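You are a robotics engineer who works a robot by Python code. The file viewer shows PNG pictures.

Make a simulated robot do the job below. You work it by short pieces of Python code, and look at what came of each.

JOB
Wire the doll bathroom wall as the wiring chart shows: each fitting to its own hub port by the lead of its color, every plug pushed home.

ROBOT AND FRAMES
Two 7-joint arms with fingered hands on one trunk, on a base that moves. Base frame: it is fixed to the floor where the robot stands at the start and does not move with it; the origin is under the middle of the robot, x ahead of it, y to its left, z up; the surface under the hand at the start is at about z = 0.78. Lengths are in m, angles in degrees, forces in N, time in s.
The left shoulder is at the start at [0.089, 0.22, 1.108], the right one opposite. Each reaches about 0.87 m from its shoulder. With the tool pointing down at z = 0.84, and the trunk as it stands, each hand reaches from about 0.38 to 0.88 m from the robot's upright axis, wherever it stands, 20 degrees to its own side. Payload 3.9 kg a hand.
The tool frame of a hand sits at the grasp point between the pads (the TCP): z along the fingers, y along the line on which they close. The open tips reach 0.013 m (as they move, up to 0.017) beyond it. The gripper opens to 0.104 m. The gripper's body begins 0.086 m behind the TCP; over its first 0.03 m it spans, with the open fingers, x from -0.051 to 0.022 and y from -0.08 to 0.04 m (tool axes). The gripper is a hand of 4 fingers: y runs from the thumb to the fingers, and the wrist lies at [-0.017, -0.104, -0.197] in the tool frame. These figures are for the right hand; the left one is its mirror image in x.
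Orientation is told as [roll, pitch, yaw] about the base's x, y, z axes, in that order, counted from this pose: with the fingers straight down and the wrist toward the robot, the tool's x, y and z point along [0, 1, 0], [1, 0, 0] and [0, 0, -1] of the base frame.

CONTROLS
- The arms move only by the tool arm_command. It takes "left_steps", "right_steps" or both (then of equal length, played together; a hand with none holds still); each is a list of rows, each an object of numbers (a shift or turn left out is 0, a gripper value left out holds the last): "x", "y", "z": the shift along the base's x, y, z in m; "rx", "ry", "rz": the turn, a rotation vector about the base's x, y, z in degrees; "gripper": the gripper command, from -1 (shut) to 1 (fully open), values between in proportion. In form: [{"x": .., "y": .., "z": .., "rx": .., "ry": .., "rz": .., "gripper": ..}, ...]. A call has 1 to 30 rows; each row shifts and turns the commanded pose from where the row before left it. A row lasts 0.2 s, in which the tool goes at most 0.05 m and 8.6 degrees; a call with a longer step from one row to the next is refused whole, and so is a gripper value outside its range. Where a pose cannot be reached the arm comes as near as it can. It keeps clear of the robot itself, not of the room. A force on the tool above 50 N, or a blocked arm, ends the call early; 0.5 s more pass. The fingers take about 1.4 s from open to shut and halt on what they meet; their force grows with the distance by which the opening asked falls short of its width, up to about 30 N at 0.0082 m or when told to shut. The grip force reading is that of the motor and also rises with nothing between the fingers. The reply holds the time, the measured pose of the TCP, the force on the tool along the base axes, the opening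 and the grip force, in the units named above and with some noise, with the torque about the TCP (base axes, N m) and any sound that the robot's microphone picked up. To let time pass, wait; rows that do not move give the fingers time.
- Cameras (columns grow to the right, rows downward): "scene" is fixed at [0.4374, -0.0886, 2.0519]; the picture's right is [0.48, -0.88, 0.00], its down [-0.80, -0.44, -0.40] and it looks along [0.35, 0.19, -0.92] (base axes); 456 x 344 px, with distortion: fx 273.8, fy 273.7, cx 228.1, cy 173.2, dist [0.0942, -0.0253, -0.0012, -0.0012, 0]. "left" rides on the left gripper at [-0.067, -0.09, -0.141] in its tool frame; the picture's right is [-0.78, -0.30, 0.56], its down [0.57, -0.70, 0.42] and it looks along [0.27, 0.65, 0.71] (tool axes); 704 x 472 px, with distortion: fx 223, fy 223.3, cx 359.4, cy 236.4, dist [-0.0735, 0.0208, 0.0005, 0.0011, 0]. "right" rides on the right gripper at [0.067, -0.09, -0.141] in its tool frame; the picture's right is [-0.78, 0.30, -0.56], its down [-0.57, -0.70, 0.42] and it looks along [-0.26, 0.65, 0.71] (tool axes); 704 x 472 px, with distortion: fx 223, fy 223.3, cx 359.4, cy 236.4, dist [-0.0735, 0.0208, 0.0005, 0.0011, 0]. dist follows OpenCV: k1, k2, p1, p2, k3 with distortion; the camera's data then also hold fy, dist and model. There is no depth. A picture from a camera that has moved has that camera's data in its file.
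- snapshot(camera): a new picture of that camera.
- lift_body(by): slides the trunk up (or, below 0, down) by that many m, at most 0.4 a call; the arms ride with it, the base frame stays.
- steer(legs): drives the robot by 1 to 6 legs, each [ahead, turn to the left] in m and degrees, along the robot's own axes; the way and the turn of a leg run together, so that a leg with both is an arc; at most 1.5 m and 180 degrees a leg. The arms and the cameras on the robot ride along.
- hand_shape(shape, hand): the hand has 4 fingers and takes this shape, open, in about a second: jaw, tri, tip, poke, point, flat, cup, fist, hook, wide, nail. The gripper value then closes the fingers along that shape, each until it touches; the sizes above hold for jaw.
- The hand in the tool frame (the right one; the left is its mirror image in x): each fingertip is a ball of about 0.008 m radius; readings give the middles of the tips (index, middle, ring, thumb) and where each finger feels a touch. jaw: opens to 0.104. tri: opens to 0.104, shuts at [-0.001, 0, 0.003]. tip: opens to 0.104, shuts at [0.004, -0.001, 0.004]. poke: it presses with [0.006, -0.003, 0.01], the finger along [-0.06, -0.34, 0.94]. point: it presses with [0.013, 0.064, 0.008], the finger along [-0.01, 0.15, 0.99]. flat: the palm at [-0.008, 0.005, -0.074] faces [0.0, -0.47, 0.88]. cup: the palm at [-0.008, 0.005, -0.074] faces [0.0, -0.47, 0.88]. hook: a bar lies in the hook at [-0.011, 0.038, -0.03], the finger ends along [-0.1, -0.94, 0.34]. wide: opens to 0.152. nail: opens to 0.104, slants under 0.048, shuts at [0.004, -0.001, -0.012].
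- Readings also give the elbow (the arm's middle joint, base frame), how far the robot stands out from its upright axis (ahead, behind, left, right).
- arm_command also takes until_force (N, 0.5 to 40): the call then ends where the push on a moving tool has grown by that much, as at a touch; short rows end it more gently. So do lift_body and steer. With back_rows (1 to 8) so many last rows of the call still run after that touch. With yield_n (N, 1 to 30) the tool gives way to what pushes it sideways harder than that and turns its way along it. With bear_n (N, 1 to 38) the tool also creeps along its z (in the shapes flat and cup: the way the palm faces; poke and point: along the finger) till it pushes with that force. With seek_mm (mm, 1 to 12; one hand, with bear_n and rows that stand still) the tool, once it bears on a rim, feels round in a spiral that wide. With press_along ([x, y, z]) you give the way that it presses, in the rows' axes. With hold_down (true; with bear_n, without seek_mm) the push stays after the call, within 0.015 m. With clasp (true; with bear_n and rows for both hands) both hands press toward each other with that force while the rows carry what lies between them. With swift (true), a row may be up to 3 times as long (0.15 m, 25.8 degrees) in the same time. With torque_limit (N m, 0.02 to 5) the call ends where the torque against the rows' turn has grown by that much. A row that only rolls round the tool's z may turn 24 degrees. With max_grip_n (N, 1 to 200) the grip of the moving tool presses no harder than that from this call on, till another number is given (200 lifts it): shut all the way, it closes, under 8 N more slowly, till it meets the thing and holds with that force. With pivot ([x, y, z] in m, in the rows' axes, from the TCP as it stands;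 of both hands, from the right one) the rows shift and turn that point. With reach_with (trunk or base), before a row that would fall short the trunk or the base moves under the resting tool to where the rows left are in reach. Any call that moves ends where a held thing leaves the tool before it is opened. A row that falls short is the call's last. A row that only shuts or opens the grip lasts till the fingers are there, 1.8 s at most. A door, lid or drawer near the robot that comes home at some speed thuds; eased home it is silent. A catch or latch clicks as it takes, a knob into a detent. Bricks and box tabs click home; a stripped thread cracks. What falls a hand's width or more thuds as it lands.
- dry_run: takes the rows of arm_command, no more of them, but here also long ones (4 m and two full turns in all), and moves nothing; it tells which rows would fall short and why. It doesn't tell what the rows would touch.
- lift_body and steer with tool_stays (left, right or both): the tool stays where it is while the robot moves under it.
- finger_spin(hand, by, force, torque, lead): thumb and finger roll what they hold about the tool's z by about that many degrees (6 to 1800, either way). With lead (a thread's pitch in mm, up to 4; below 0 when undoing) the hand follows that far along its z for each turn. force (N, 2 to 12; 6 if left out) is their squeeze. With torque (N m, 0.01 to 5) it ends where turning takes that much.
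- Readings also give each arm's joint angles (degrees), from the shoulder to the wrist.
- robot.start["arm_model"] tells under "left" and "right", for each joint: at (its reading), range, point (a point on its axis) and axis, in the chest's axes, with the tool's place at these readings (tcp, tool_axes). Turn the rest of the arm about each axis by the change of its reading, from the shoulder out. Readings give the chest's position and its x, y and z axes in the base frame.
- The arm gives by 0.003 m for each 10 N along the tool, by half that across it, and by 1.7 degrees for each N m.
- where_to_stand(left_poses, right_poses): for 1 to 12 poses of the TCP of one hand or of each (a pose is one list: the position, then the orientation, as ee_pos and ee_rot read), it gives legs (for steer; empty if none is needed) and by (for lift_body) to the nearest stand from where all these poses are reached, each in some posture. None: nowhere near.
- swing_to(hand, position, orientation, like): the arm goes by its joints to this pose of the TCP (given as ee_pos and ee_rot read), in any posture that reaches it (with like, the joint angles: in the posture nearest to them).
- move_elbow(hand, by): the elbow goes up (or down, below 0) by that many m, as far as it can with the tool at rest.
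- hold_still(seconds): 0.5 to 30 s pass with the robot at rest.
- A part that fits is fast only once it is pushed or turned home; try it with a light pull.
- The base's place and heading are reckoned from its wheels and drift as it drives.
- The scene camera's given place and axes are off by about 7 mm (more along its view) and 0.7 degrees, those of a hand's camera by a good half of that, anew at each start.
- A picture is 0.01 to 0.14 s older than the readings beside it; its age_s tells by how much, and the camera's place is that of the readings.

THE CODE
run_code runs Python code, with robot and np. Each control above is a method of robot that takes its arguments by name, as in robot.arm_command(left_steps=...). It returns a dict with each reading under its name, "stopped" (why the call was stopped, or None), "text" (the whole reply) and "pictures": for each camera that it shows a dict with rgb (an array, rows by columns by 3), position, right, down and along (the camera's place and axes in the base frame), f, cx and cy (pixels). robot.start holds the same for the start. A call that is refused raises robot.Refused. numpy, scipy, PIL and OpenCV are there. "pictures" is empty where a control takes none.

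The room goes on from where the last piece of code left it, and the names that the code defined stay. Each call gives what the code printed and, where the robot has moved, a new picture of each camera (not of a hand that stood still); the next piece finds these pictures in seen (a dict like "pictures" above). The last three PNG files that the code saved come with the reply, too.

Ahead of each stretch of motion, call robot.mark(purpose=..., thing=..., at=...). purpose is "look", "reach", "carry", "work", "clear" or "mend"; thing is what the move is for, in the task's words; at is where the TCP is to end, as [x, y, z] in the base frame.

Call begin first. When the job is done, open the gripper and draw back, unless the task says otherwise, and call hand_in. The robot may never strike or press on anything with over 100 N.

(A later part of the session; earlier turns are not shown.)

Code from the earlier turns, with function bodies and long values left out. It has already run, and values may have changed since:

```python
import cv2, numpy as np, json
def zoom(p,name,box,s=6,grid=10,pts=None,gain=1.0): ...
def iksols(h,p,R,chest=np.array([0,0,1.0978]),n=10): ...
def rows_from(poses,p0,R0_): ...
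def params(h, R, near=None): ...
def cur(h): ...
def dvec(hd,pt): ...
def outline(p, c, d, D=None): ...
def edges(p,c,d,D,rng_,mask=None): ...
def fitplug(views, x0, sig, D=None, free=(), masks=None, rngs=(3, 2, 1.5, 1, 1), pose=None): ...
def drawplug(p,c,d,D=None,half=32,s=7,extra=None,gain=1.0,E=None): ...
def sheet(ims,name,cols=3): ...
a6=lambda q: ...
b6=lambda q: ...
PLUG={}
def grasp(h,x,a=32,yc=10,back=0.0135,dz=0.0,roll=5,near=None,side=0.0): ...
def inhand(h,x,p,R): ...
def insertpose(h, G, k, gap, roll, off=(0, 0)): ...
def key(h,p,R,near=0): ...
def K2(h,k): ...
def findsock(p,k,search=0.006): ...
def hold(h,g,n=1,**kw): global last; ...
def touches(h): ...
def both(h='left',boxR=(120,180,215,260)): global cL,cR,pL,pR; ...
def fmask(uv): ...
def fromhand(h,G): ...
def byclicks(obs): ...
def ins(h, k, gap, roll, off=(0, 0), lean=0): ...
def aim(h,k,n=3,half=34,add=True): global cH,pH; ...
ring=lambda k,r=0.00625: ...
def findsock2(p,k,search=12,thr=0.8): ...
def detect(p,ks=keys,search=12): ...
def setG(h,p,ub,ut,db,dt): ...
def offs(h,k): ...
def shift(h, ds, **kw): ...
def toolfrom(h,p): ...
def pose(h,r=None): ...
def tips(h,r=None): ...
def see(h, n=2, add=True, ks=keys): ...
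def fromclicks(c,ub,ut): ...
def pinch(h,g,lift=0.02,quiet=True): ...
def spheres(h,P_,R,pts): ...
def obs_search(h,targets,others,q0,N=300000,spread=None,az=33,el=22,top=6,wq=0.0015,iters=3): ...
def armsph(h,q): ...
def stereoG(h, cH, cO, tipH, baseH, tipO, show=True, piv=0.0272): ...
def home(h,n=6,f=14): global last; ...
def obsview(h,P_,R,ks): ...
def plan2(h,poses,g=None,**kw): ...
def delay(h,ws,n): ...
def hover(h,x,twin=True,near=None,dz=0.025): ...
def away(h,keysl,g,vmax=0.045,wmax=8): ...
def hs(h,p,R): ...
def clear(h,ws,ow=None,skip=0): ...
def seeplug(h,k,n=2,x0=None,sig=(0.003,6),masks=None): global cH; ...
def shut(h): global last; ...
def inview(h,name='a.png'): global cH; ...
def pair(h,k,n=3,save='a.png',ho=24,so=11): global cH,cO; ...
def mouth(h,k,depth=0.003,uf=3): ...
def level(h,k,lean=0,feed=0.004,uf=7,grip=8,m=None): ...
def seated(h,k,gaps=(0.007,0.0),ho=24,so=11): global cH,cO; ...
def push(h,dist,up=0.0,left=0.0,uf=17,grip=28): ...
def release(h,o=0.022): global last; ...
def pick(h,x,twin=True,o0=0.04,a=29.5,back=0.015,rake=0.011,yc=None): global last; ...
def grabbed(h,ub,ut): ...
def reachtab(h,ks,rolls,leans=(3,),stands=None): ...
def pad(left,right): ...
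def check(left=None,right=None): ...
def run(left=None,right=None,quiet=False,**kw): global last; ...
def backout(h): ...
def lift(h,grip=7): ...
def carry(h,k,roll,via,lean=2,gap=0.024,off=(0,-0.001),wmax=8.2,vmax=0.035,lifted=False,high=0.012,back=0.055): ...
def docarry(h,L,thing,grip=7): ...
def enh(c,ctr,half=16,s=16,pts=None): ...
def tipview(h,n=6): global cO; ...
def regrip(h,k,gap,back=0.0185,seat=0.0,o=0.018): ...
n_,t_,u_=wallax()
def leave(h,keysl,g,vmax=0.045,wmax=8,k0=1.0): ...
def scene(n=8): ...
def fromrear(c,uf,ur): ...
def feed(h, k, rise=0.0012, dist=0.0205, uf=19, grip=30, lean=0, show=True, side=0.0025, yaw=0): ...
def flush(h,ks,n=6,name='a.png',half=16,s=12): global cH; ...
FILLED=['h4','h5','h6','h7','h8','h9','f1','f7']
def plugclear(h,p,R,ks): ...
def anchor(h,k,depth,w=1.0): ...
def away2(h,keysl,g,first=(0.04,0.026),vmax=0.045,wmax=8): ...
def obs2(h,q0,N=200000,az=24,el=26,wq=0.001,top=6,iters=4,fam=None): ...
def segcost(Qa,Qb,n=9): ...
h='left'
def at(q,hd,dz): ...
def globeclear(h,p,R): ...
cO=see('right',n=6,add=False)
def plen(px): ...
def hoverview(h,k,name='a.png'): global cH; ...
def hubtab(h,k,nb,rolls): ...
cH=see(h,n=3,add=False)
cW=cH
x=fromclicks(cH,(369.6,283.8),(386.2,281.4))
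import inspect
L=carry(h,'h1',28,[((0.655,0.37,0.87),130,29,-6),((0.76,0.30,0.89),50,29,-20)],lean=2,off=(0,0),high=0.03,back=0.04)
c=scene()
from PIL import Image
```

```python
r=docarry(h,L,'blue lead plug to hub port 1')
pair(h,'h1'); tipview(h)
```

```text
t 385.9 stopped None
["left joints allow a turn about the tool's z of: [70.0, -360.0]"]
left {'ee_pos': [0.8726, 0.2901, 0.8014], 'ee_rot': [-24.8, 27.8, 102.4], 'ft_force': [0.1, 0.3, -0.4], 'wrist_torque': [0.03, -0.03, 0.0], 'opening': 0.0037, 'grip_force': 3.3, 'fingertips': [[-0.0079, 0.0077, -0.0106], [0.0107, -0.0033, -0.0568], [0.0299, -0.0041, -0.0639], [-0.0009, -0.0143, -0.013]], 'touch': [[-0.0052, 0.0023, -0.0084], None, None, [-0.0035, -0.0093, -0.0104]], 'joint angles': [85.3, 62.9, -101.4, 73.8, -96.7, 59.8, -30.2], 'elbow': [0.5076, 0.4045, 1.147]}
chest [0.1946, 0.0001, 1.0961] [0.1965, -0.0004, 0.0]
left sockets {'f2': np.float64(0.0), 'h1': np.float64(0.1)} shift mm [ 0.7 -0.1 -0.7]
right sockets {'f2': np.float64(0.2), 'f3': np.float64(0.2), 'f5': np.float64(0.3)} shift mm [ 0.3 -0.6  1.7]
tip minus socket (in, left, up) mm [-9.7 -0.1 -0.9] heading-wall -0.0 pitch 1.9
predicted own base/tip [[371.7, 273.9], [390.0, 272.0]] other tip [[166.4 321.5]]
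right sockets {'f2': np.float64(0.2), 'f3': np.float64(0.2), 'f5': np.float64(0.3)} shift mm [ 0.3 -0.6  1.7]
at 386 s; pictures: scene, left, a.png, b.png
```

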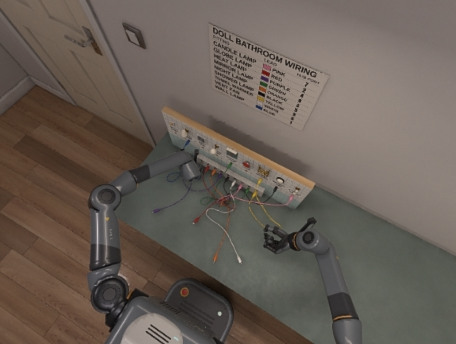

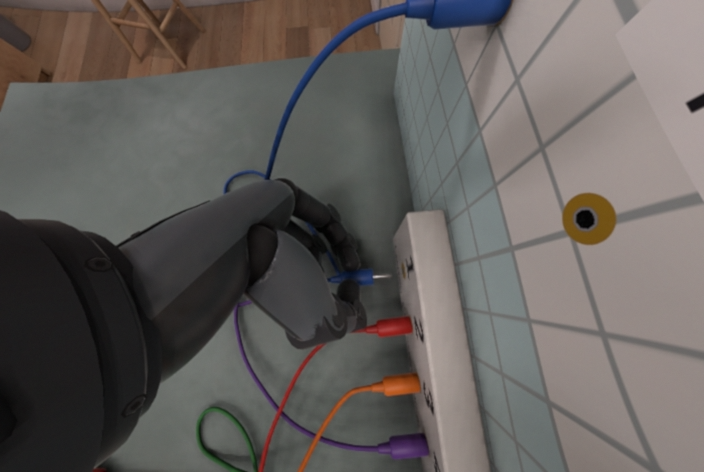

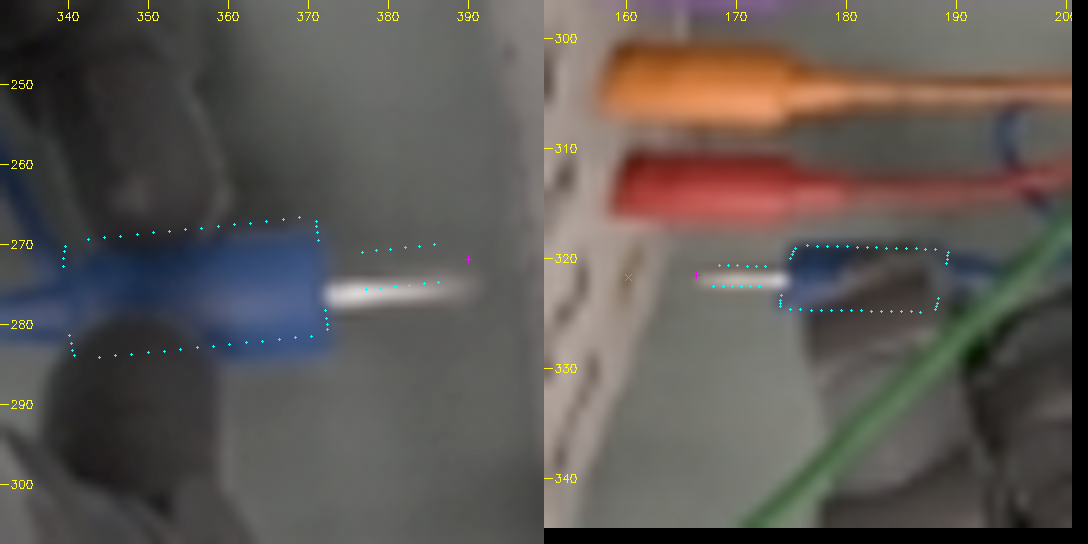

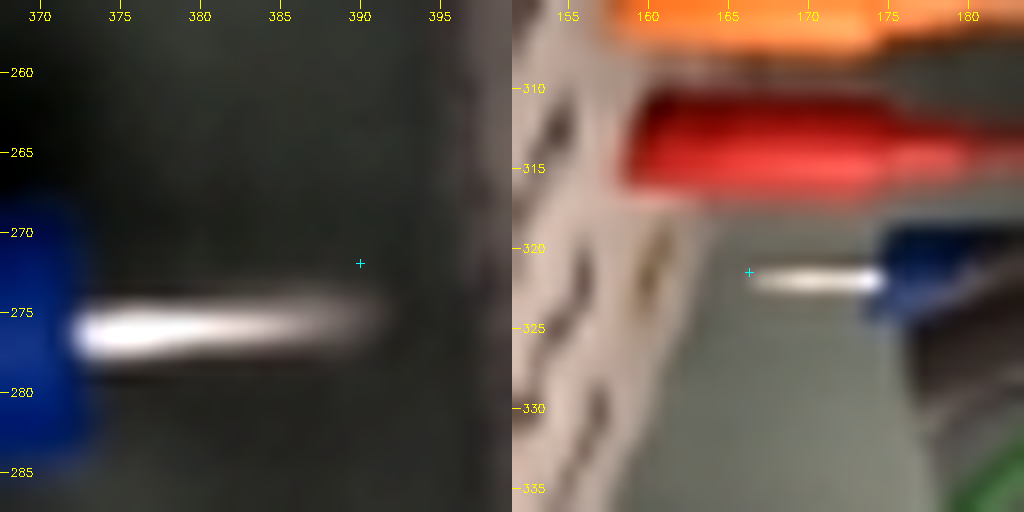

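```python
stereoG(h,cH,cO,(391.2,275.2),(372.3,276.4),(166.0,322.0),show=False)
robot.mark(purpose='work',thing='blue lead plug into hub port 1',at=[float(v) for v in pose(h)[0]+0.03*n_])
r=mouth(h,'h1'); pair(h,'h1')
```

```text
resid [array([-0.3,  0. ]), array([-0.1,  0. ])] pinch to tip 0.0313 a_eff 27.8 skew 17.7
tip minus socket (in, left, up) mm [-9.5 -2.6  1.2] heading-wall -2.5 pitch 5.7
t 387.4 stopped None
["left joints allow a turn about the tool's z of: [70.0, -360.0]"]
left {'ee_pos': [0.8837, 0.2915, 0.7986], 'ee_rot': [-24.7, 27.8, 102.6], 'ft_force': [-0.6, 0.6, 0.4], 'wrist_torque': [-0.01, 0.0, -0.01], 'opening': 0.0036, 'grip_force': 3.4, 'fingertips': [[-0.008, 0.005, -0.011], [0.0104, -0.0037, -0.0526], [0.0301, -0.0044, -0.0613], [0.0001, -0.0151, -0.0127]], 'touch': [[-0.005, 0.0008, -0.0092], None, None, [-0.0019, -0.0075, -0.0099]], 'joint angles': [84.7, 61.1, -100.9, 70.2, -95.8, 59.7, -32.2], 'elbow': [0.5132, 0.395, 1.1431]}
chest [0.1946, 0.0001, 1.0961] [0.1965, -0.0004, 0.0]
left sockets {'f2': np.float64(0.0), 'h1': np.float64(0.2)} shift mm [0.2 0.2 0.3]
right sockets {'f2': np.float64(0.2), 'f3': np.float64(0.2), 'f5': np.float64(0.3)} shift mm [ 0.4 -0.6  1.6]
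tip minus socket (in, left, up) mm [ 2.4 -0.1  0.2] heading-wall -2.4 pitch 5.6
predicted own base/tip [[372.5, 276.4], [391.2, 275.2]] other tip [[158.5 321.7]]
at 387 s; pictures: scene, left, a.png
```

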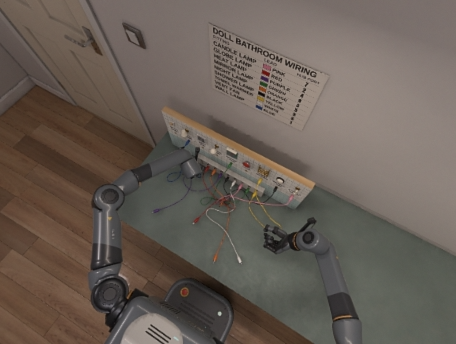

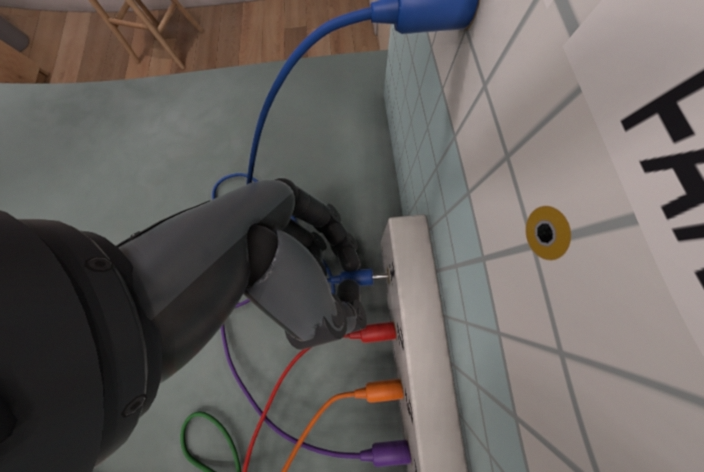

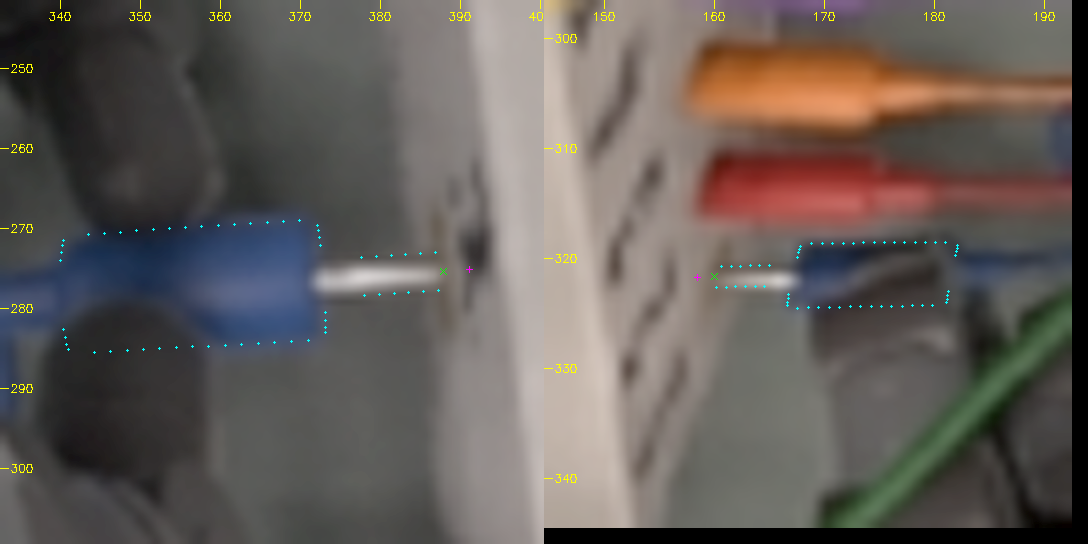

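```python
r=feed(h,'h1',lean=2,rise=0.0008,dist=0.0225,uf=21)
```

```text
angle 6.1 off [-0.1 -2.5  3.5]
left clearance wall/lamps/table/other [-0.002  0.009  0.015  0.312] at rows [0 0 0 0]
t 389.6 stopped None
["left joints allow a turn about the tool's z of: [70.0, -80.0]", 'heard: snap']
left {'ee_pos': [0.8999, 0.2907, 0.8026], 'ee_rot': [-26.7, 28.0, 102.9], 'ft_force': [-17.2, 3.9, -0.9], 'wrist_torque': [-0.06, -0.09, 0.17], 'opening': 0.0015, 'grip_force': 30.5, 'fingertips': [[-0.0085, 0.0065, -0.0106], [0.0108, -0.0017, -0.0562], [0.0303, -0.0052, -0.064], [0.0043, -0.0119, -0.0137]], 'touch': [[-0.005, 0.0026, -0.0063], None, None, [0.0, -0.0074, -0.009]], 'joint angles': [84.5, 58.1, -100.3, 66.0, -96.3, 59.6, -31.5], 'elbow': [0.5221, 0.3864, 1.1379]}
chest [0.192, -0.0001, 1.0964] [0.1964, -0.0004, 0.1]
tips [[0.9, 0.303, 0.8113], [0.8914, 0.2829, 0.8173]]
touch 0 [0.9002 0.2969 0.8083]
touch 3 [0.8966 0.2871 0.8132]
left sockets {'f2': np.float64(0.0)} shift mm [ 0.3  0.  -0.2]
right sockets {'f3': np.float64(0.3), 'f5': np.float64(0.2)} shift mm [ 0.6 -0.2  1.3]
pinch minus socket [-13.9   0.6   1.2]
at 390 s; pictures: scene, left, a.png
```

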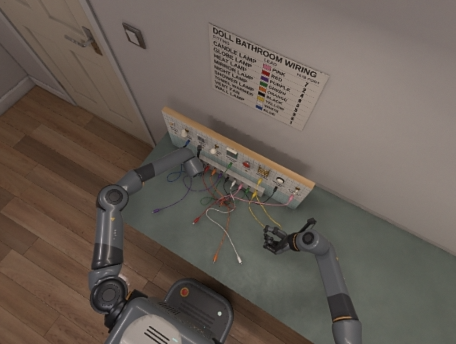

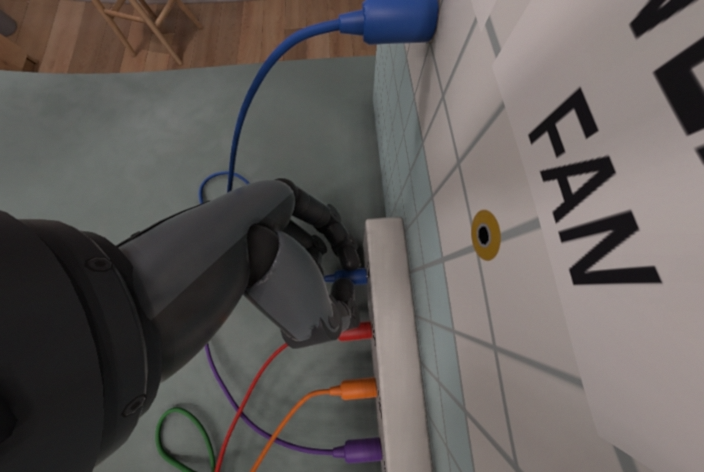

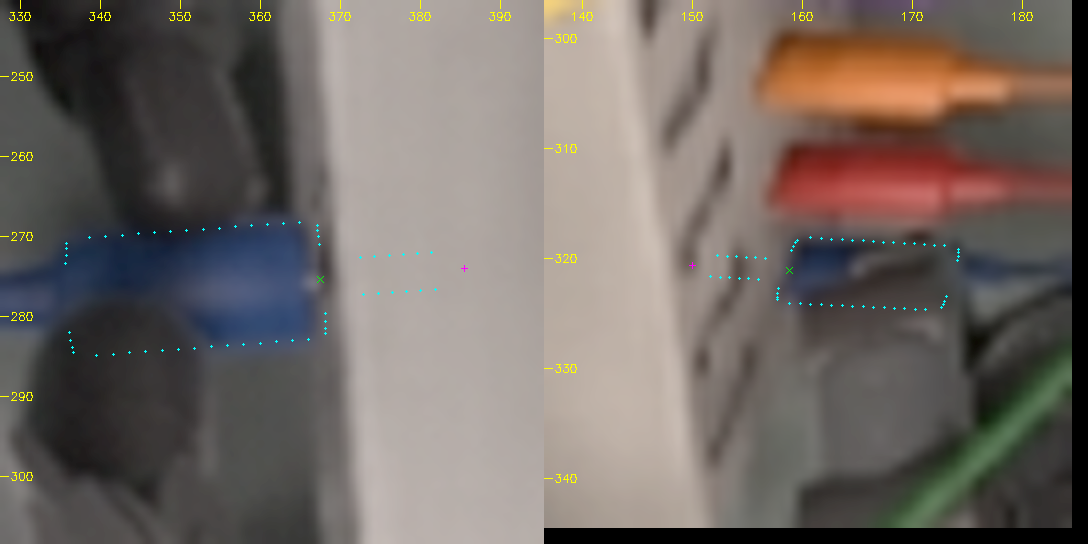

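```python
flush(h,('h1','h2','h3','h4'),n=8)
```

```text
left sockets {'f2': np.float64(0.0)} shift mm [ 0.3  0.  -0.2]
at 390 s; pictures: a.png
```

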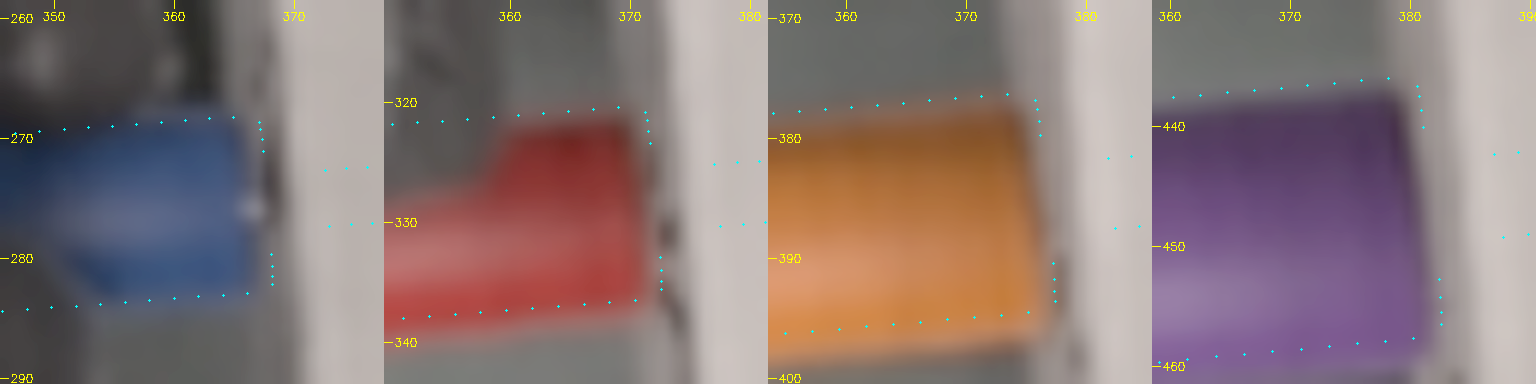

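```python
r=shift(h,[(0.0015,-0.0006,0.0),(0.003,-0.001,0.0),(0.004,-0.001,0.0)],until_force=6,max_grip_n=30);touches(h)
flush(h,('h1','h2','h3','h4'),n=8)
```

```text
t 390.5 stopped None
["left joints allow a turn about the tool's z of: [70.0, -80.0]"]
left {'ee_pos': [0.9029, 0.2898, 0.8027], 'ee_rot': [-26.6, 27.9, 103.0], 'ft_force': [-20.7, 3.4, -1.7], 'wrist_torque': [-0.01, -0.08, 0.15], 'opening': 0.0021, 'grip_force': 29.9, 'fingertips': [[-0.0085, 0.0065, -0.0106], [0.0108, -0.0017, -0.0562], [0.0303, -0.0052, -0.064], [0.005, -0.0111, -0.0151]], 'touch': [[-0.0042, 0.0031, -0.0063], None, None, [0.0024, -0.0068, -0.0092]], 'joint angles': [84.4, 57.6, -100.2, 65.1, -96.1, 59.7, -31.9], 'elbow': [0.521, 0.3812, 1.1353]}
chest [0.1919, -0.0, 1.0964] [0.1965, -0.0004, 0.0]
tips [[0.903, 0.3021, 0.8114], [0.893, 0.2829, 0.8178]]
touch 0 [0.9024 0.2961 0.8079]
touch 3 [0.8974 0.2858 0.8122]
left sockets {'f2': np.float64(0.0)} shift mm [-0.3  0.5  0.2]
at 391 s; pictures: scene, a.png
```

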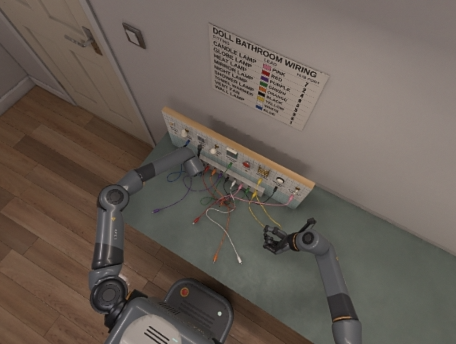

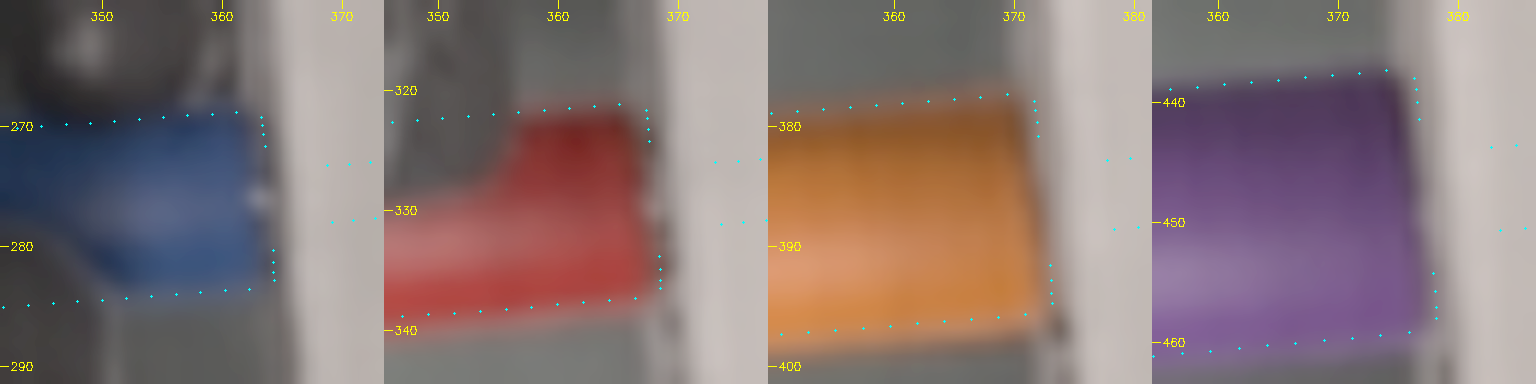

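```python
robot.mark(purpose='clear',thing='blue lead plug in hub port 1',at=[float(v) for v in pose(h)[0]-0.009*n_])
release(h); FILLED.append('h1')
flush(h,('h1','h2','h3','h4'),n=8)
```

```text
None 0.0233 [0.3, 0.4, -0.3] [None, [0.0121, 0.0042, -0.0215], None, None] []
left sockets {'f2': np.float64(0.0)} shift mm [ 1.2 -0.  -0.4]
at 392 s; pictures: scene, left, a.png
```

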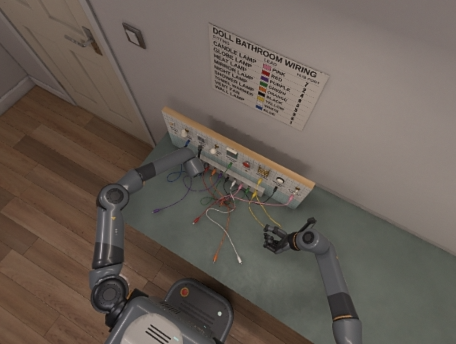

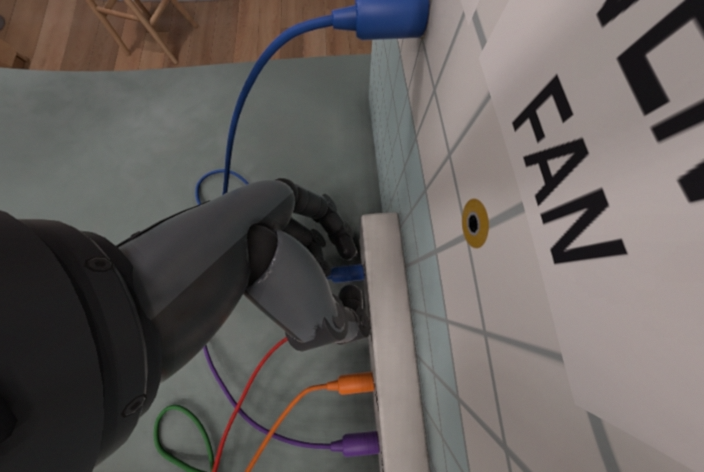

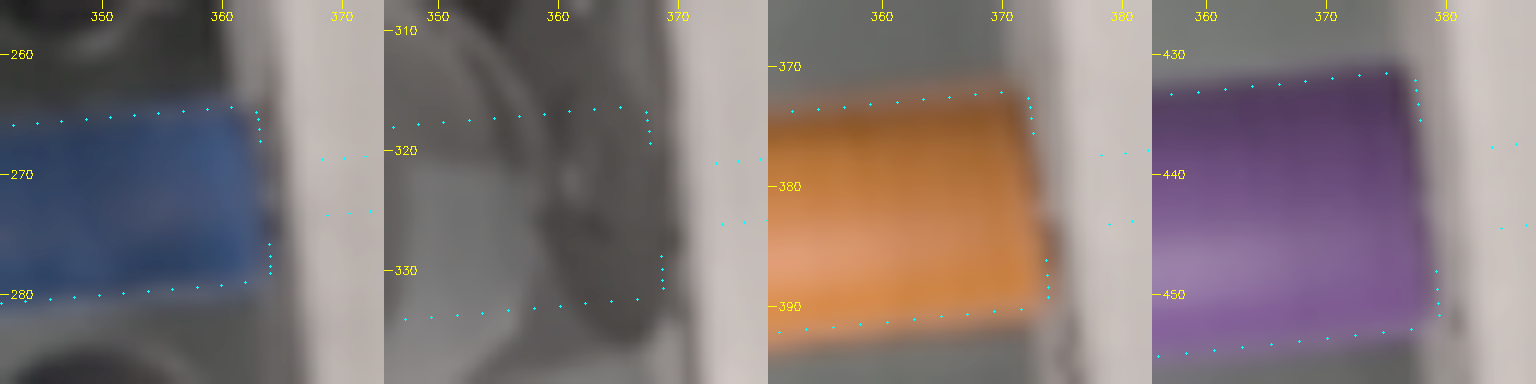

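```python
c=scene()
im=Image.fromarray(np.clip(c['rgb'],0,255).astype(np.uint8)).crop((140,150,300,275)).resize((1280,1000),Image.LANCZOS);im.save('a.png')
cO=see('right',n=4,add=False)
Image.fromarray(np.clip(cO['rgb']*1.3,0,255).astype(np.uint8)).resize((1408,944),Image.LANCZOS).save('b.png')
print({k:np.round(v,3) for k,v in PLUG.items()})
```

```text
right sockets {'f3': np.float64(0.2), 'f5': np.float64(0.2)} shift mm [ 0.1 -0.2  0.3]
{'yellow1': array([ 7.270e-01, -1.590e-01,  7.860e-01, -1.745e+02,  0.000e+00]), 'yellow2': array([ 7.05000e-01, -1.92000e-01,  7.86000e-01,  1.33724e+02,
       -2.00000e-03]), 'black1': array([  0.885,  -0.134,   0.785, -75.19 ,  -0.088]), 'black2': array([  0.849,  -0.143,   0.786, -87.864,   1.72 ]), 'blue1': array([ 6.62000e-01,  4.44000e-01,  7.86000e-01, -1.57695e+02,
       -2.00000e-03]), 'blue2': array([   0.674,    0.408,    0.786, -178.177,    0.   ]), 'pur1': array([ 6.17000e-01,  3.98000e-01,  7.86000e-01,  1.42778e+02,
       -3.00000e-03]), 'pur2': array([ 5.91000e-01,  3.67000e-01,  7.86000e-01,  1.40369e+02,
       -3.80000e-02]), 'red1': array([  0.621,   0.274,   0.786, 131.463,   0.   ]), 'red2': array([  0.638,   0.175,   0.786, 163.733,   0.   ]), 'pink1': array([   0.528,    0.19 ,    0.786, -143.752,    0.   ]), 'pink2': array([ 5.49000e-01,  1.61000e-01,  7.86000e-01, -1.43719e+02,
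       -4.00000e-03]), 'or1': array([5.65000e-01, 6.50000e-02, 7.86000e-01, 1.39385e+02, 0.00000e+00]), 'or2': array([ 5.35000e-01,  1.00000e-02,  7.86000e-01, -1.67706e+02,
        0.00000e+00]), 'wh1': array([ 5.83000e-01, -9.70000e-02,  7.86000e-01, -1.19475e+02,
        0.00000e+00]), 'wh2': array([ 6.16000e-01, -1.18000e-01,  7.86000e-01, -1.22001e+02,
       -2.00000e-03]), 'green1': array([ 6.5900e-01, -3.2200e-01,  7.8600e-01,  6.1942e+01, -2.0000e-03]), 'green2': array([  0.709,  -0.353,   0.786, -65.689,   0.   ])}
at 392 s; pictures: a.png, b.png
```

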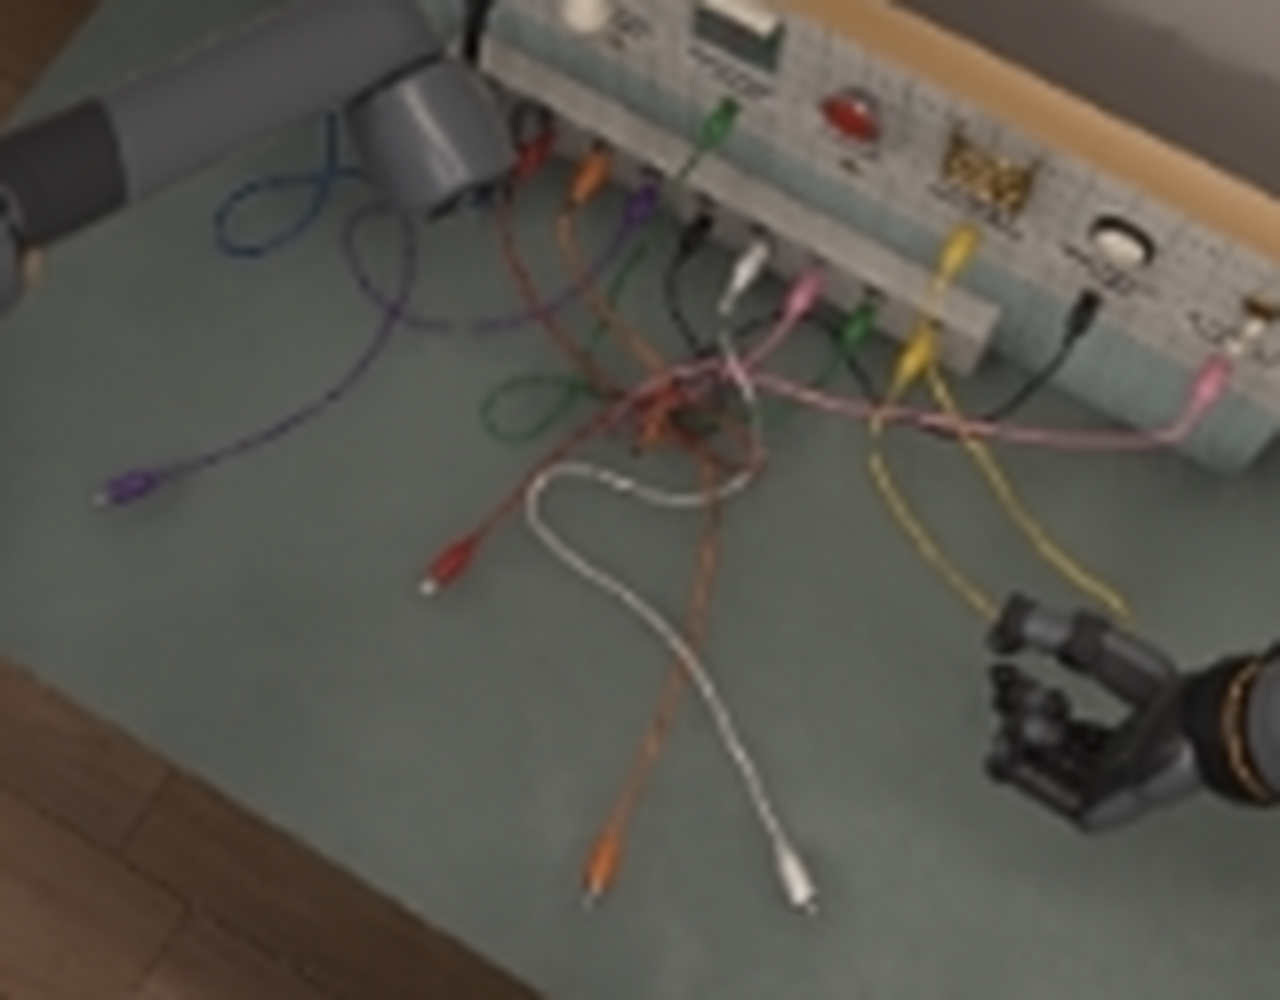

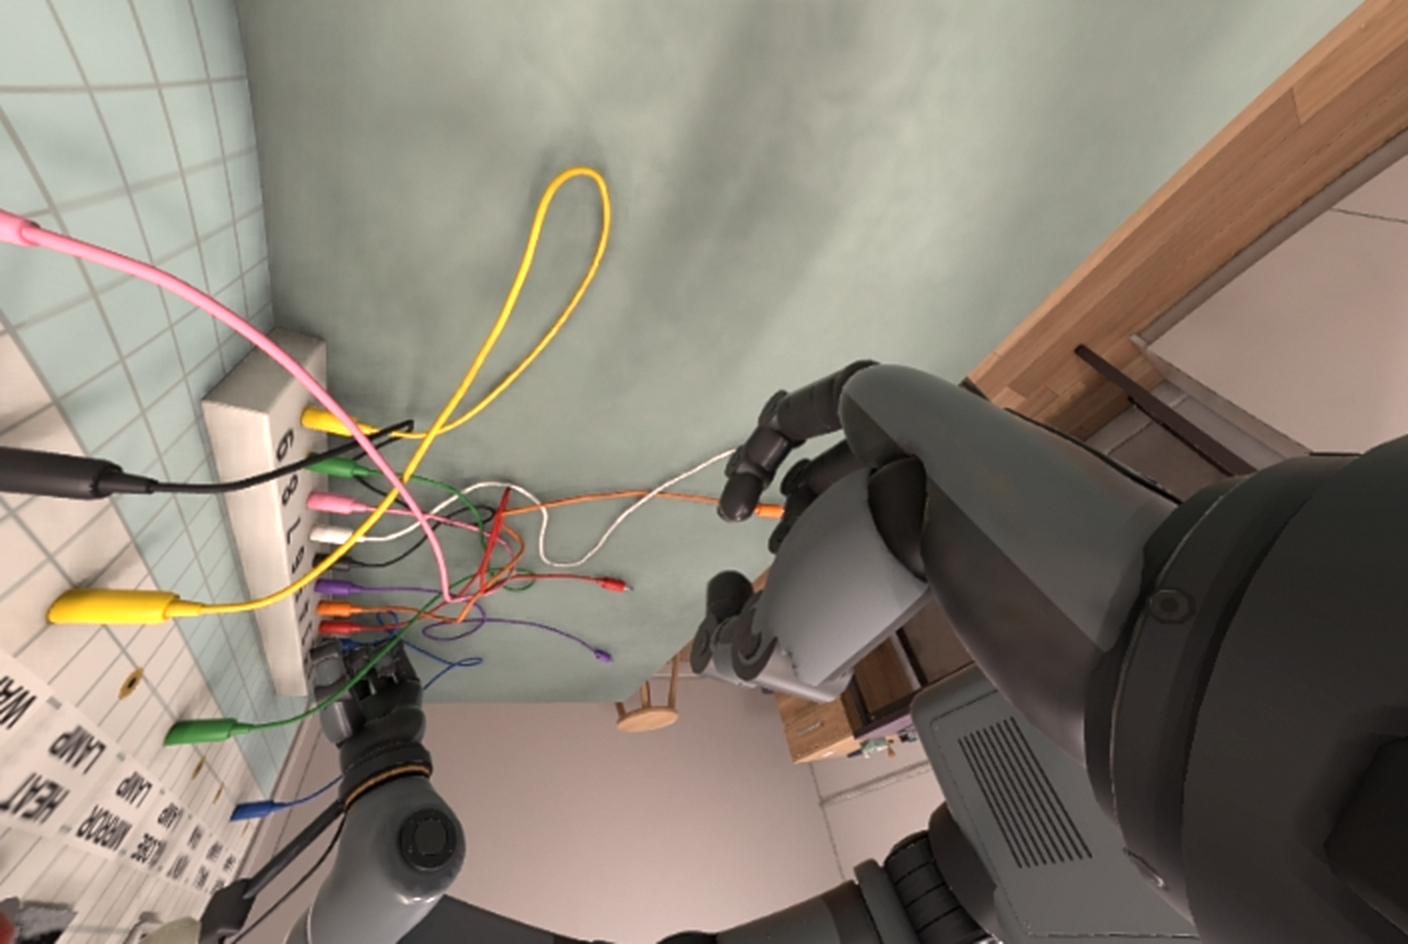

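```python
cv_=lambda u,v:(140+u/8-0.5,150+v/8-0.5)
print(fromrear(c,cv_(108,494),cv_(152,481)).round(3))
print('red',fromrear(c,cv_(434,579),cv_(470,545)).round(3),'white',fromrear(c,cv_(803,900),cv_(784,852)).round(3),'orange',fromrear(c,cv_(595,890),cv_(607,842)).round(3))
print(cur(h))
hv=hover(h,PLUG['pur2'],twin=False,near=140,dz=0.02);print(hv)
L=away2(h,[((0.76,0.31,0.86),50,28,-18),((0.66,0.35,0.85),105,29,-6),hv],0.024,first=(0.045,0.035))
print(len(L),check(left=L));clear(h,L)
for p,R,g in L: print(p.round(3), np.round(key(h,p,R,90)[1:],0),g)
for roll in (10,0,20):
    p,R=ins(h,'f5',-0.008,roll,lean=4);print(roll,p.round(3),check(left=L+[(p,R,None)]) if len(L)<30 else None);clear(h,[(p,R)]);print(plugclear(h,p,R,['f4','f6']))
```

```text
[  0.592   0.369   0.786 135.879   0.   ]
red [  0.638   0.176   0.786 163.499   0.   ] white [ 5.83000e-01 -9.30000e-02  7.86000e-01 -1.29811e+02  0.00000e+00] orange [ 5.33000e-01  9.00000e-03  7.86000e-01 -1.65258e+02  0.00000e+00]
(array([0.90242125, 0.28689533, 0.80286215]), np.float64(12.371506155376803), np.float64(26.883543268258855), np.float64(-27.981711567155152))
(array([0.60034414, 0.35651096, 0.79715566]), np.float64(151.36885946700818), 29.5, -3)
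20 every row is in reach
left clearance wall/lamps/table/other [0.014 0.024 0.02  0.255] at rows [ 0  0 19  7]
[0.885 0.292 0.816] [ 12.  27. -28.] None
[0.85  0.3   0.835] [ 17.  27. -27.] None
[0.826 0.304 0.843] [ 25.  27. -25.] None
[0.806 0.306 0.849] [ 32.  27. -23.] -0.5384615384615384
[0.788 0.308 0.852] [ 40.  28. -21.] -0.5384615384615384
[0.77  0.311 0.855] [ 47.  28. -19.] -0.5384615384615384
[0.754 0.315 0.856] [ 55.  28. -17.] -0.5384615384615384
[0.738 0.32  0.856] [ 63.  28. -15.] -0.5384615384615384
[0.724 0.325 0.856] [ 70.  28. -14.] -0.5384615384615384
[0.71  0.33  0.855] [ 78.  28. -12.] -0.5384615384615384
[0.696 0.335 0.853] [ 85.  29. -10.] -0.5384615384615384
[0.683 0.34  0.85 ] [93. 29. -9.] -0.5384615384615384
[0.67  0.344 0.847] [101.  29.  -8.] -0.5384615384615384
[0.658 0.348 0.842] [108.  29.  -6.] -0.5384615384615384
[0.647 0.35  0.835] [116.  29.  -6.] -0.5384615384615384
[0.636 0.352 0.828] [124.  29.  -5.] -0.5384615384615384
[0.625 0.354 0.819] [132.  29.  -4.] -0.5384615384615384
[0.615 0.355 0.811] [140.  29.  -4.] -0.5384615384615384
[0.605 0.356 0.802] [147.  29.  -3.] -0.5384615384615384
[0.6   0.357 0.797] [151.  29.  -3.] -0.5384615384615384
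10 [0.919 0.065 0.918] every row is in reach
left clearance wall/lamps/table/other [-0.008  0.002  0.139  0.105] at rows [0 0 0 0]
{'f4': 14, 'f6': 22}
0 [0.919 0.067 0.919] every row is in reach
left clearance wall/lamps/table/other [-0.009  0.003  0.141  0.078] at rows [0 0 0 0]
{'f4': 20, 'f6': 18}
20 [0.919 0.063 0.918] every row is in reach
left clearance wall/lamps/table/other [-0.008  0.002  0.135  0.132] at rows [0 0 0 0]
{'f4': 6, 'f6': 27}
at 392 s; pictures: scene
```

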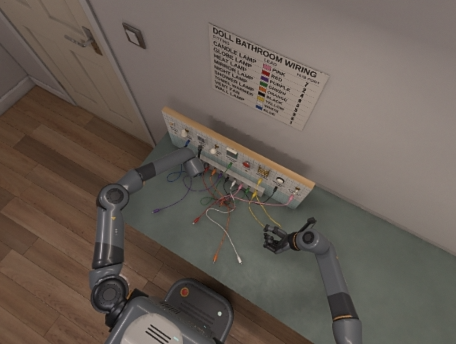

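```python
robot.mark(purpose='reach',thing='free plug of the purple lead',at=[float(v) for v in L[-1][0]])
r=run(left=L); hoverview(h,'pur2')
```

```text
t 396.7 stopped None
["left joints allow a turn about the tool's z of: [260.0, -80.0]"]
left {'ee_pos': [0.6, 0.3554, 0.7979], 'ee_rot': [-29.3, 3.3, -118.7], 'ft_force': [-0.3, -0.7, 0.1], 'wrist_torque': [-0.04, 0.01, -0.01], 'opening': 0.0242, 'grip_force': 0.0, 'fingertips': [[-0.0094, 0.0194, -0.0121], [0.0111, -0.0034, -0.0459], [0.0303, -0.0074, -0.0534], [0.0006, -0.02, -0.013]], 'joint angles': [74.4, 76.2, -105.5, 76.5, -48.8, 93.2, 73.9], 'elbow': [0.4513, 0.4539, 1.1287]}
chest [0.1949, -0.0002, 1.0992] [0.1965, -0.0004, 0.0]
at 397 s; pictures: scene, left, a.png
```

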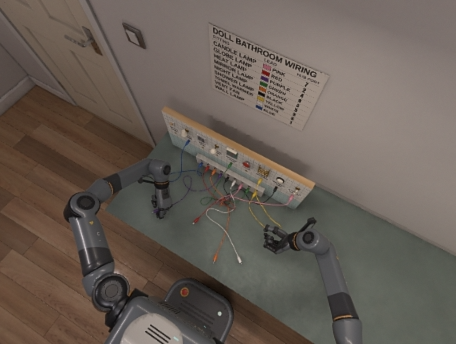

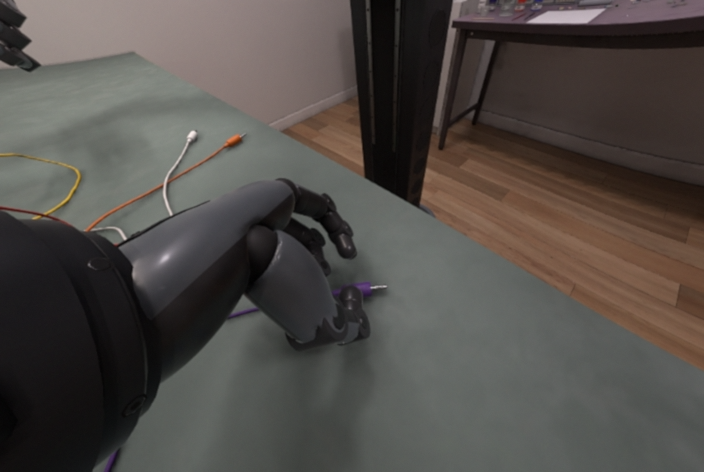

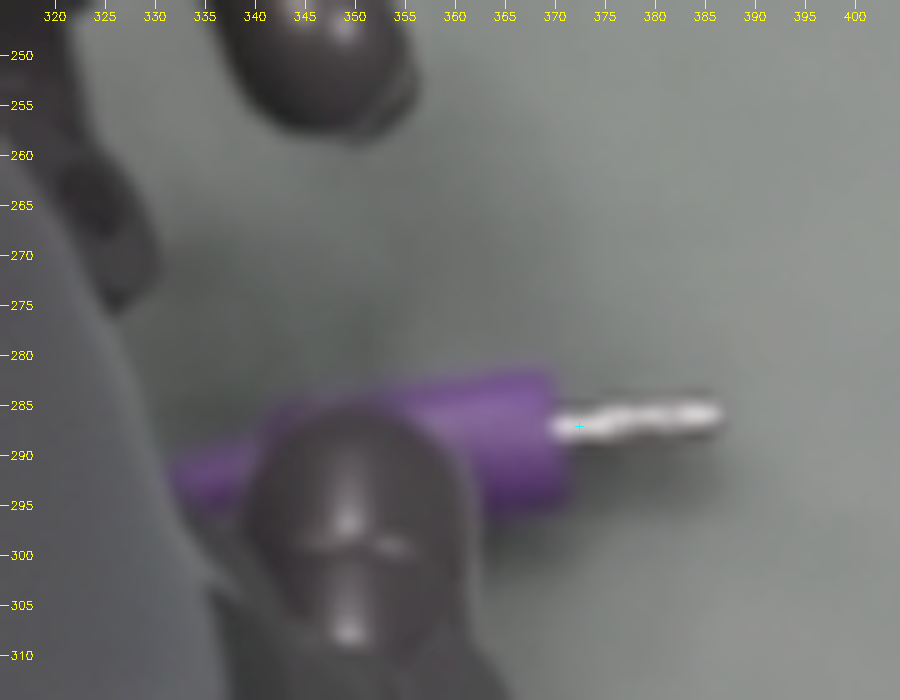

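```python
x=fromclicks(cH,(370.2,288.1),(386.6,286.3));print(x.round(4))
if pick(h,x,twin=False,back=0.0165): shut(h)
inview(h)
```

```text
[  0.5931   0.3661   0.7862 138.0625   0.    ]
None 0.0242
tips [[0.5905, 0.3379, 0.7904], [0.6187, 0.3672, 0.7885]]
tips [[0.5904, 0.3387, 0.7916], [0.6175, 0.3684, 0.7908]]
touch 3 [0.6172 0.3651 0.7809]
t 400.2 stopped None
["left joints allow a turn about the tool's z of: [260.0, -90.0]"]
left {'ee_pos': [0.6018, 0.3552, 0.7764], 'ee_rot': [-29.3, 3.2, -120.9], 'ft_force': [0.0, 0.7, 2.8], 'wrist_torque': [-0.01, 0.0, -0.01], 'opening': 0.007, 'grip_force': 4.8, 'fingertips': [[-0.008, 0.007, -0.0125], [0.0115, -0.0027, -0.0481], [0.0294, -0.0067, -0.0556], [-0.0012, -0.0148, -0.0145]], 'touch': [[-0.0061, 0.0016, -0.0113], None, None, [0.0004, -0.0088, -0.009]], 'joint angles': [72.5, 73.2, -105.8, 73.7, -49.7, 92.2, 71.5], 'elbow': [0.4597, 0.45, 1.1193]}
chest [0.1947, -0.0002, 1.0992] [0.1965, -0.0004, 0.0]
tips [[0.597, 0.3489, 0.7908], [0.6142, 0.3641, 0.7904]]
touch 0 [0.6008 0.3531 0.7891]
touch 3 [0.6102 0.3599 0.7845]
at 400 s; pictures: scene, left, a.png
```

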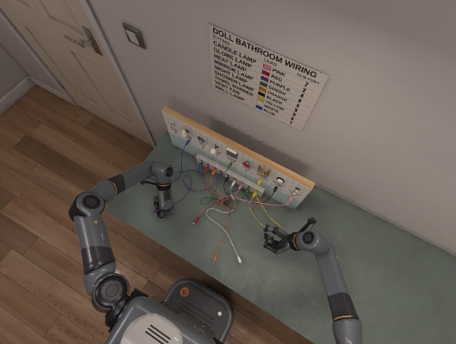

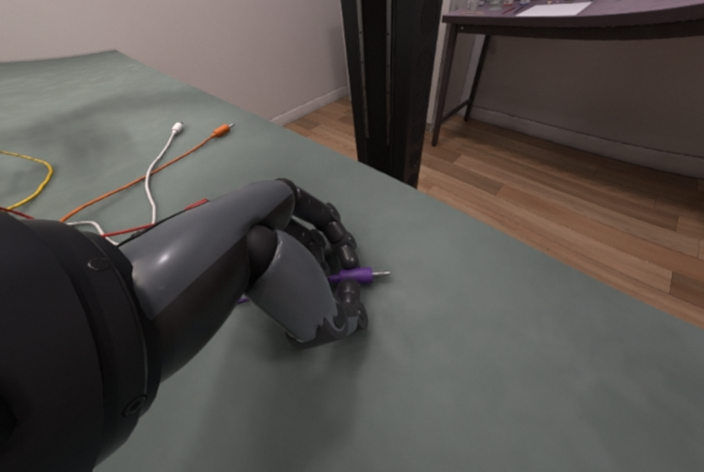

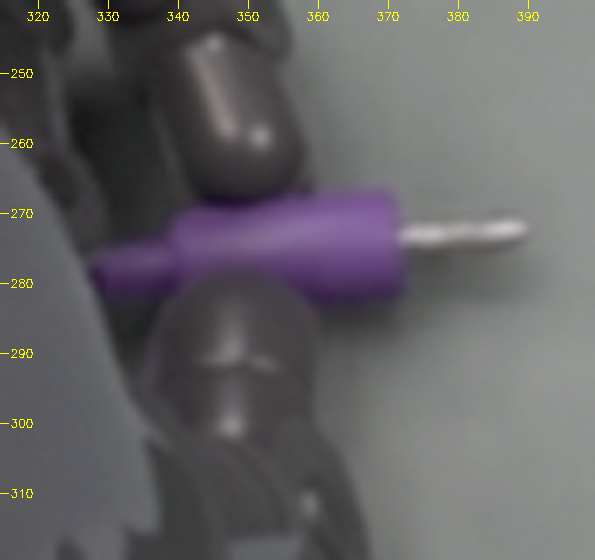

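```python
grabbed(h,(371.8,274.2),(390,272.6))
L=carry(h,'f5',8,[((0.67,0.30,0.885),100,29,-5),((0.76,0.17,0.93),45,28,-8)],lean=3,off=(0,-0.003),high=0.006,back=0.05)
for p,R,g in L: print(p.round(3), np.round(key(h,p,R,90)[1:],0),plugclear(h,p,R,['f4','f6']))
print(robot.dry_run(left_steps=rows_from(L,*pose(h)))['text'])
print([ (np.round(q).tolist(),round(m,1)) for q,m,_ in iksols(h,*ins(h,'f5',-0.008,8,lean=5),chest=np.array([0.195,0,1.098]),n=16)])
```

```text
a_eff 30.1 skew 14.8 [-0.017  -0.0068 -0.002 ]
22 every row is in reach
left clearance wall/lamps/table/other [0.025 0.035 0.053 0.07 ] at rows [21 21  3 20]
left clearance wall/lamps/table/other [-0.001  0.011  0.137  0.086] at rows [0 0 0 0]
lens at home [ 0.91  -0.003  1.085]
[0.604 0.355 0.784] [149.  29.  -3.] {'f4': 213, 'f6': 350}
[0.604 0.355 0.793] [149.  29.  -3.] {'f4': 214, 'f6': 351}
[0.605 0.354 0.81 ] [149.  29.  -3.] {'f4': 215, 'f6': 351}
[0.615 0.346 0.83 ] [141.  29.  -3.] {'f4': 190, 'f6': 324}
[0.625 0.337 0.842] [133.  29.  -4.] {'f4': 166, 'f6': 296}
[0.636 0.328 0.853] [125.  29.  -4.] {'f4': 145, 'f6': 271}
[0.647 0.319 0.863] [118.  29.  -4.] {'f4': 129, 'f6': 247}
[0.658 0.308 0.872] [110.  29.  -5.] {'f4': 117, 'f6': 225}
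[0.669 0.295 0.88 ] [102.  29.  -5.] {'f4': 111, 'f6': 205}
[0.681 0.281 0.888] [94. 29. -5.] {'f4': 111, 'f6': 189}
[0.693 0.265 0.896] [86. 29. -6.] {'f4': 116, 'f6': 175}
[0.706 0.248 0.903] [78. 29. -6.] {'f4': 126, 'f6': 166}
[0.719 0.229 0.909] [70. 28. -7.] {'f4': 121, 'f6': 160}
[0.732 0.21  0.915] [62. 28. -7.] {'f4': 109, 'f6': 158}
[0.746 0.19  0.92 ] [54. 28. -7.] {'f4': 97, 'f6': 158}
[0.761 0.17  0.924] [46. 29. -8.] {'f4': 86, 'f6': 152}
[0.777 0.148 0.926] [38. 29. -8.] {'f4': 80, 'f6': 129}
[0.795 0.124 0.926] [30. 29. -8.] {'f4': 81, 'f6': 106}
[0.815 0.099 0.924] [22. 30. -8.] {'f4': 67, 'f6': 76}
[0.84  0.076 0.921] [15. 31. -8.] {'f4': 47, 'f6': 46}
[0.871 0.066 0.918] [12. 31. -8.] {'f4': 26, 'f6': 23}
[0.888 0.065 0.916] [12. 31. -8.] {'f4': 21, 'f6': 22}
every row is in reach
left fingertips at the last pose, as now bent (base frame): [[0.885, 0.074, 0.928], [0.852, 0.06, 0.951], [0.833, 0.051, 0.948], [0.883, 0.051, 0.93]]
[([102.0, 19.0, -102.0, 42.0, -100.0, 88.0, -22.0], np.float64(26.6)), ([65.0, -17.0, 1.0, 45.0, -42.0, -101.0, 136.0], np.float64(6.0)), ([63.0, -18.0, 17.0, 64.0, 123.0, 102.0, -66.0], np.float64(4.7))]
at 400 s; pictures: scene
```

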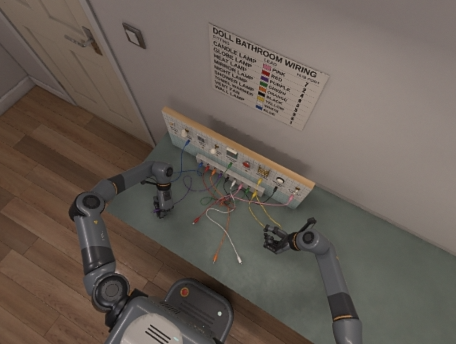

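```python
r=docarry(h,L,'purple lead plug to the heat lamp socket')
pair(h,'f5'); tipview(h)
```

```text
t 405.4 stopped None
["left joints allow a turn about the tool's z of: [130.0, -190.0]"]
left {'ee_pos': [0.8871, 0.0649, 0.9146], 'ee_rot': [-31.2, 8.3, 101.9], 'ft_force': [-0.5, -0.4, 0.6], 'wrist_torque': [0.02, 0.02, 0.02], 'opening': 0.0043, 'grip_force': 3.4, 'fingertips': [[-0.008, 0.0073, -0.0108], [0.0114, -0.003, -0.0547], [0.0303, -0.0061, -0.0619], [-0.0015, -0.0151, -0.0137]], 'touch': [[-0.0063, 0.0022, -0.0103], None, None, [-0.0019, -0.008, -0.0108]], 'joint angles': [106.1, 23.7, -107.4, 53.9, -94.2, 88.1, -17.1], 'elbow': [0.5662, 0.1988, 1.193]}
chest [0.1949, -0.0003, 1.0988] [0.1965, -0.0004, 0.0]
left sockets {'f5': np.float64(0.0)} shift mm [-0.1  0.1  0. ]
right sockets {'f5': np.float64(0.1)} shift mm [ 0.4 -0.4  1.8]
tip minus socket (in, left, up) mm [-11.   -0.5  -3.9] heading-wall -0.5 pitch 3.1
predicted own base/tip [[371.8, 274.2], [390.2, 272.6]] other tip [[ 86.6 336.7]]
right sockets {'f5': np.float64(0.1)} shift mm [ 0.4 -0.4  1.8]
at 405 s; pictures: scene, left, a.png, b.png
```

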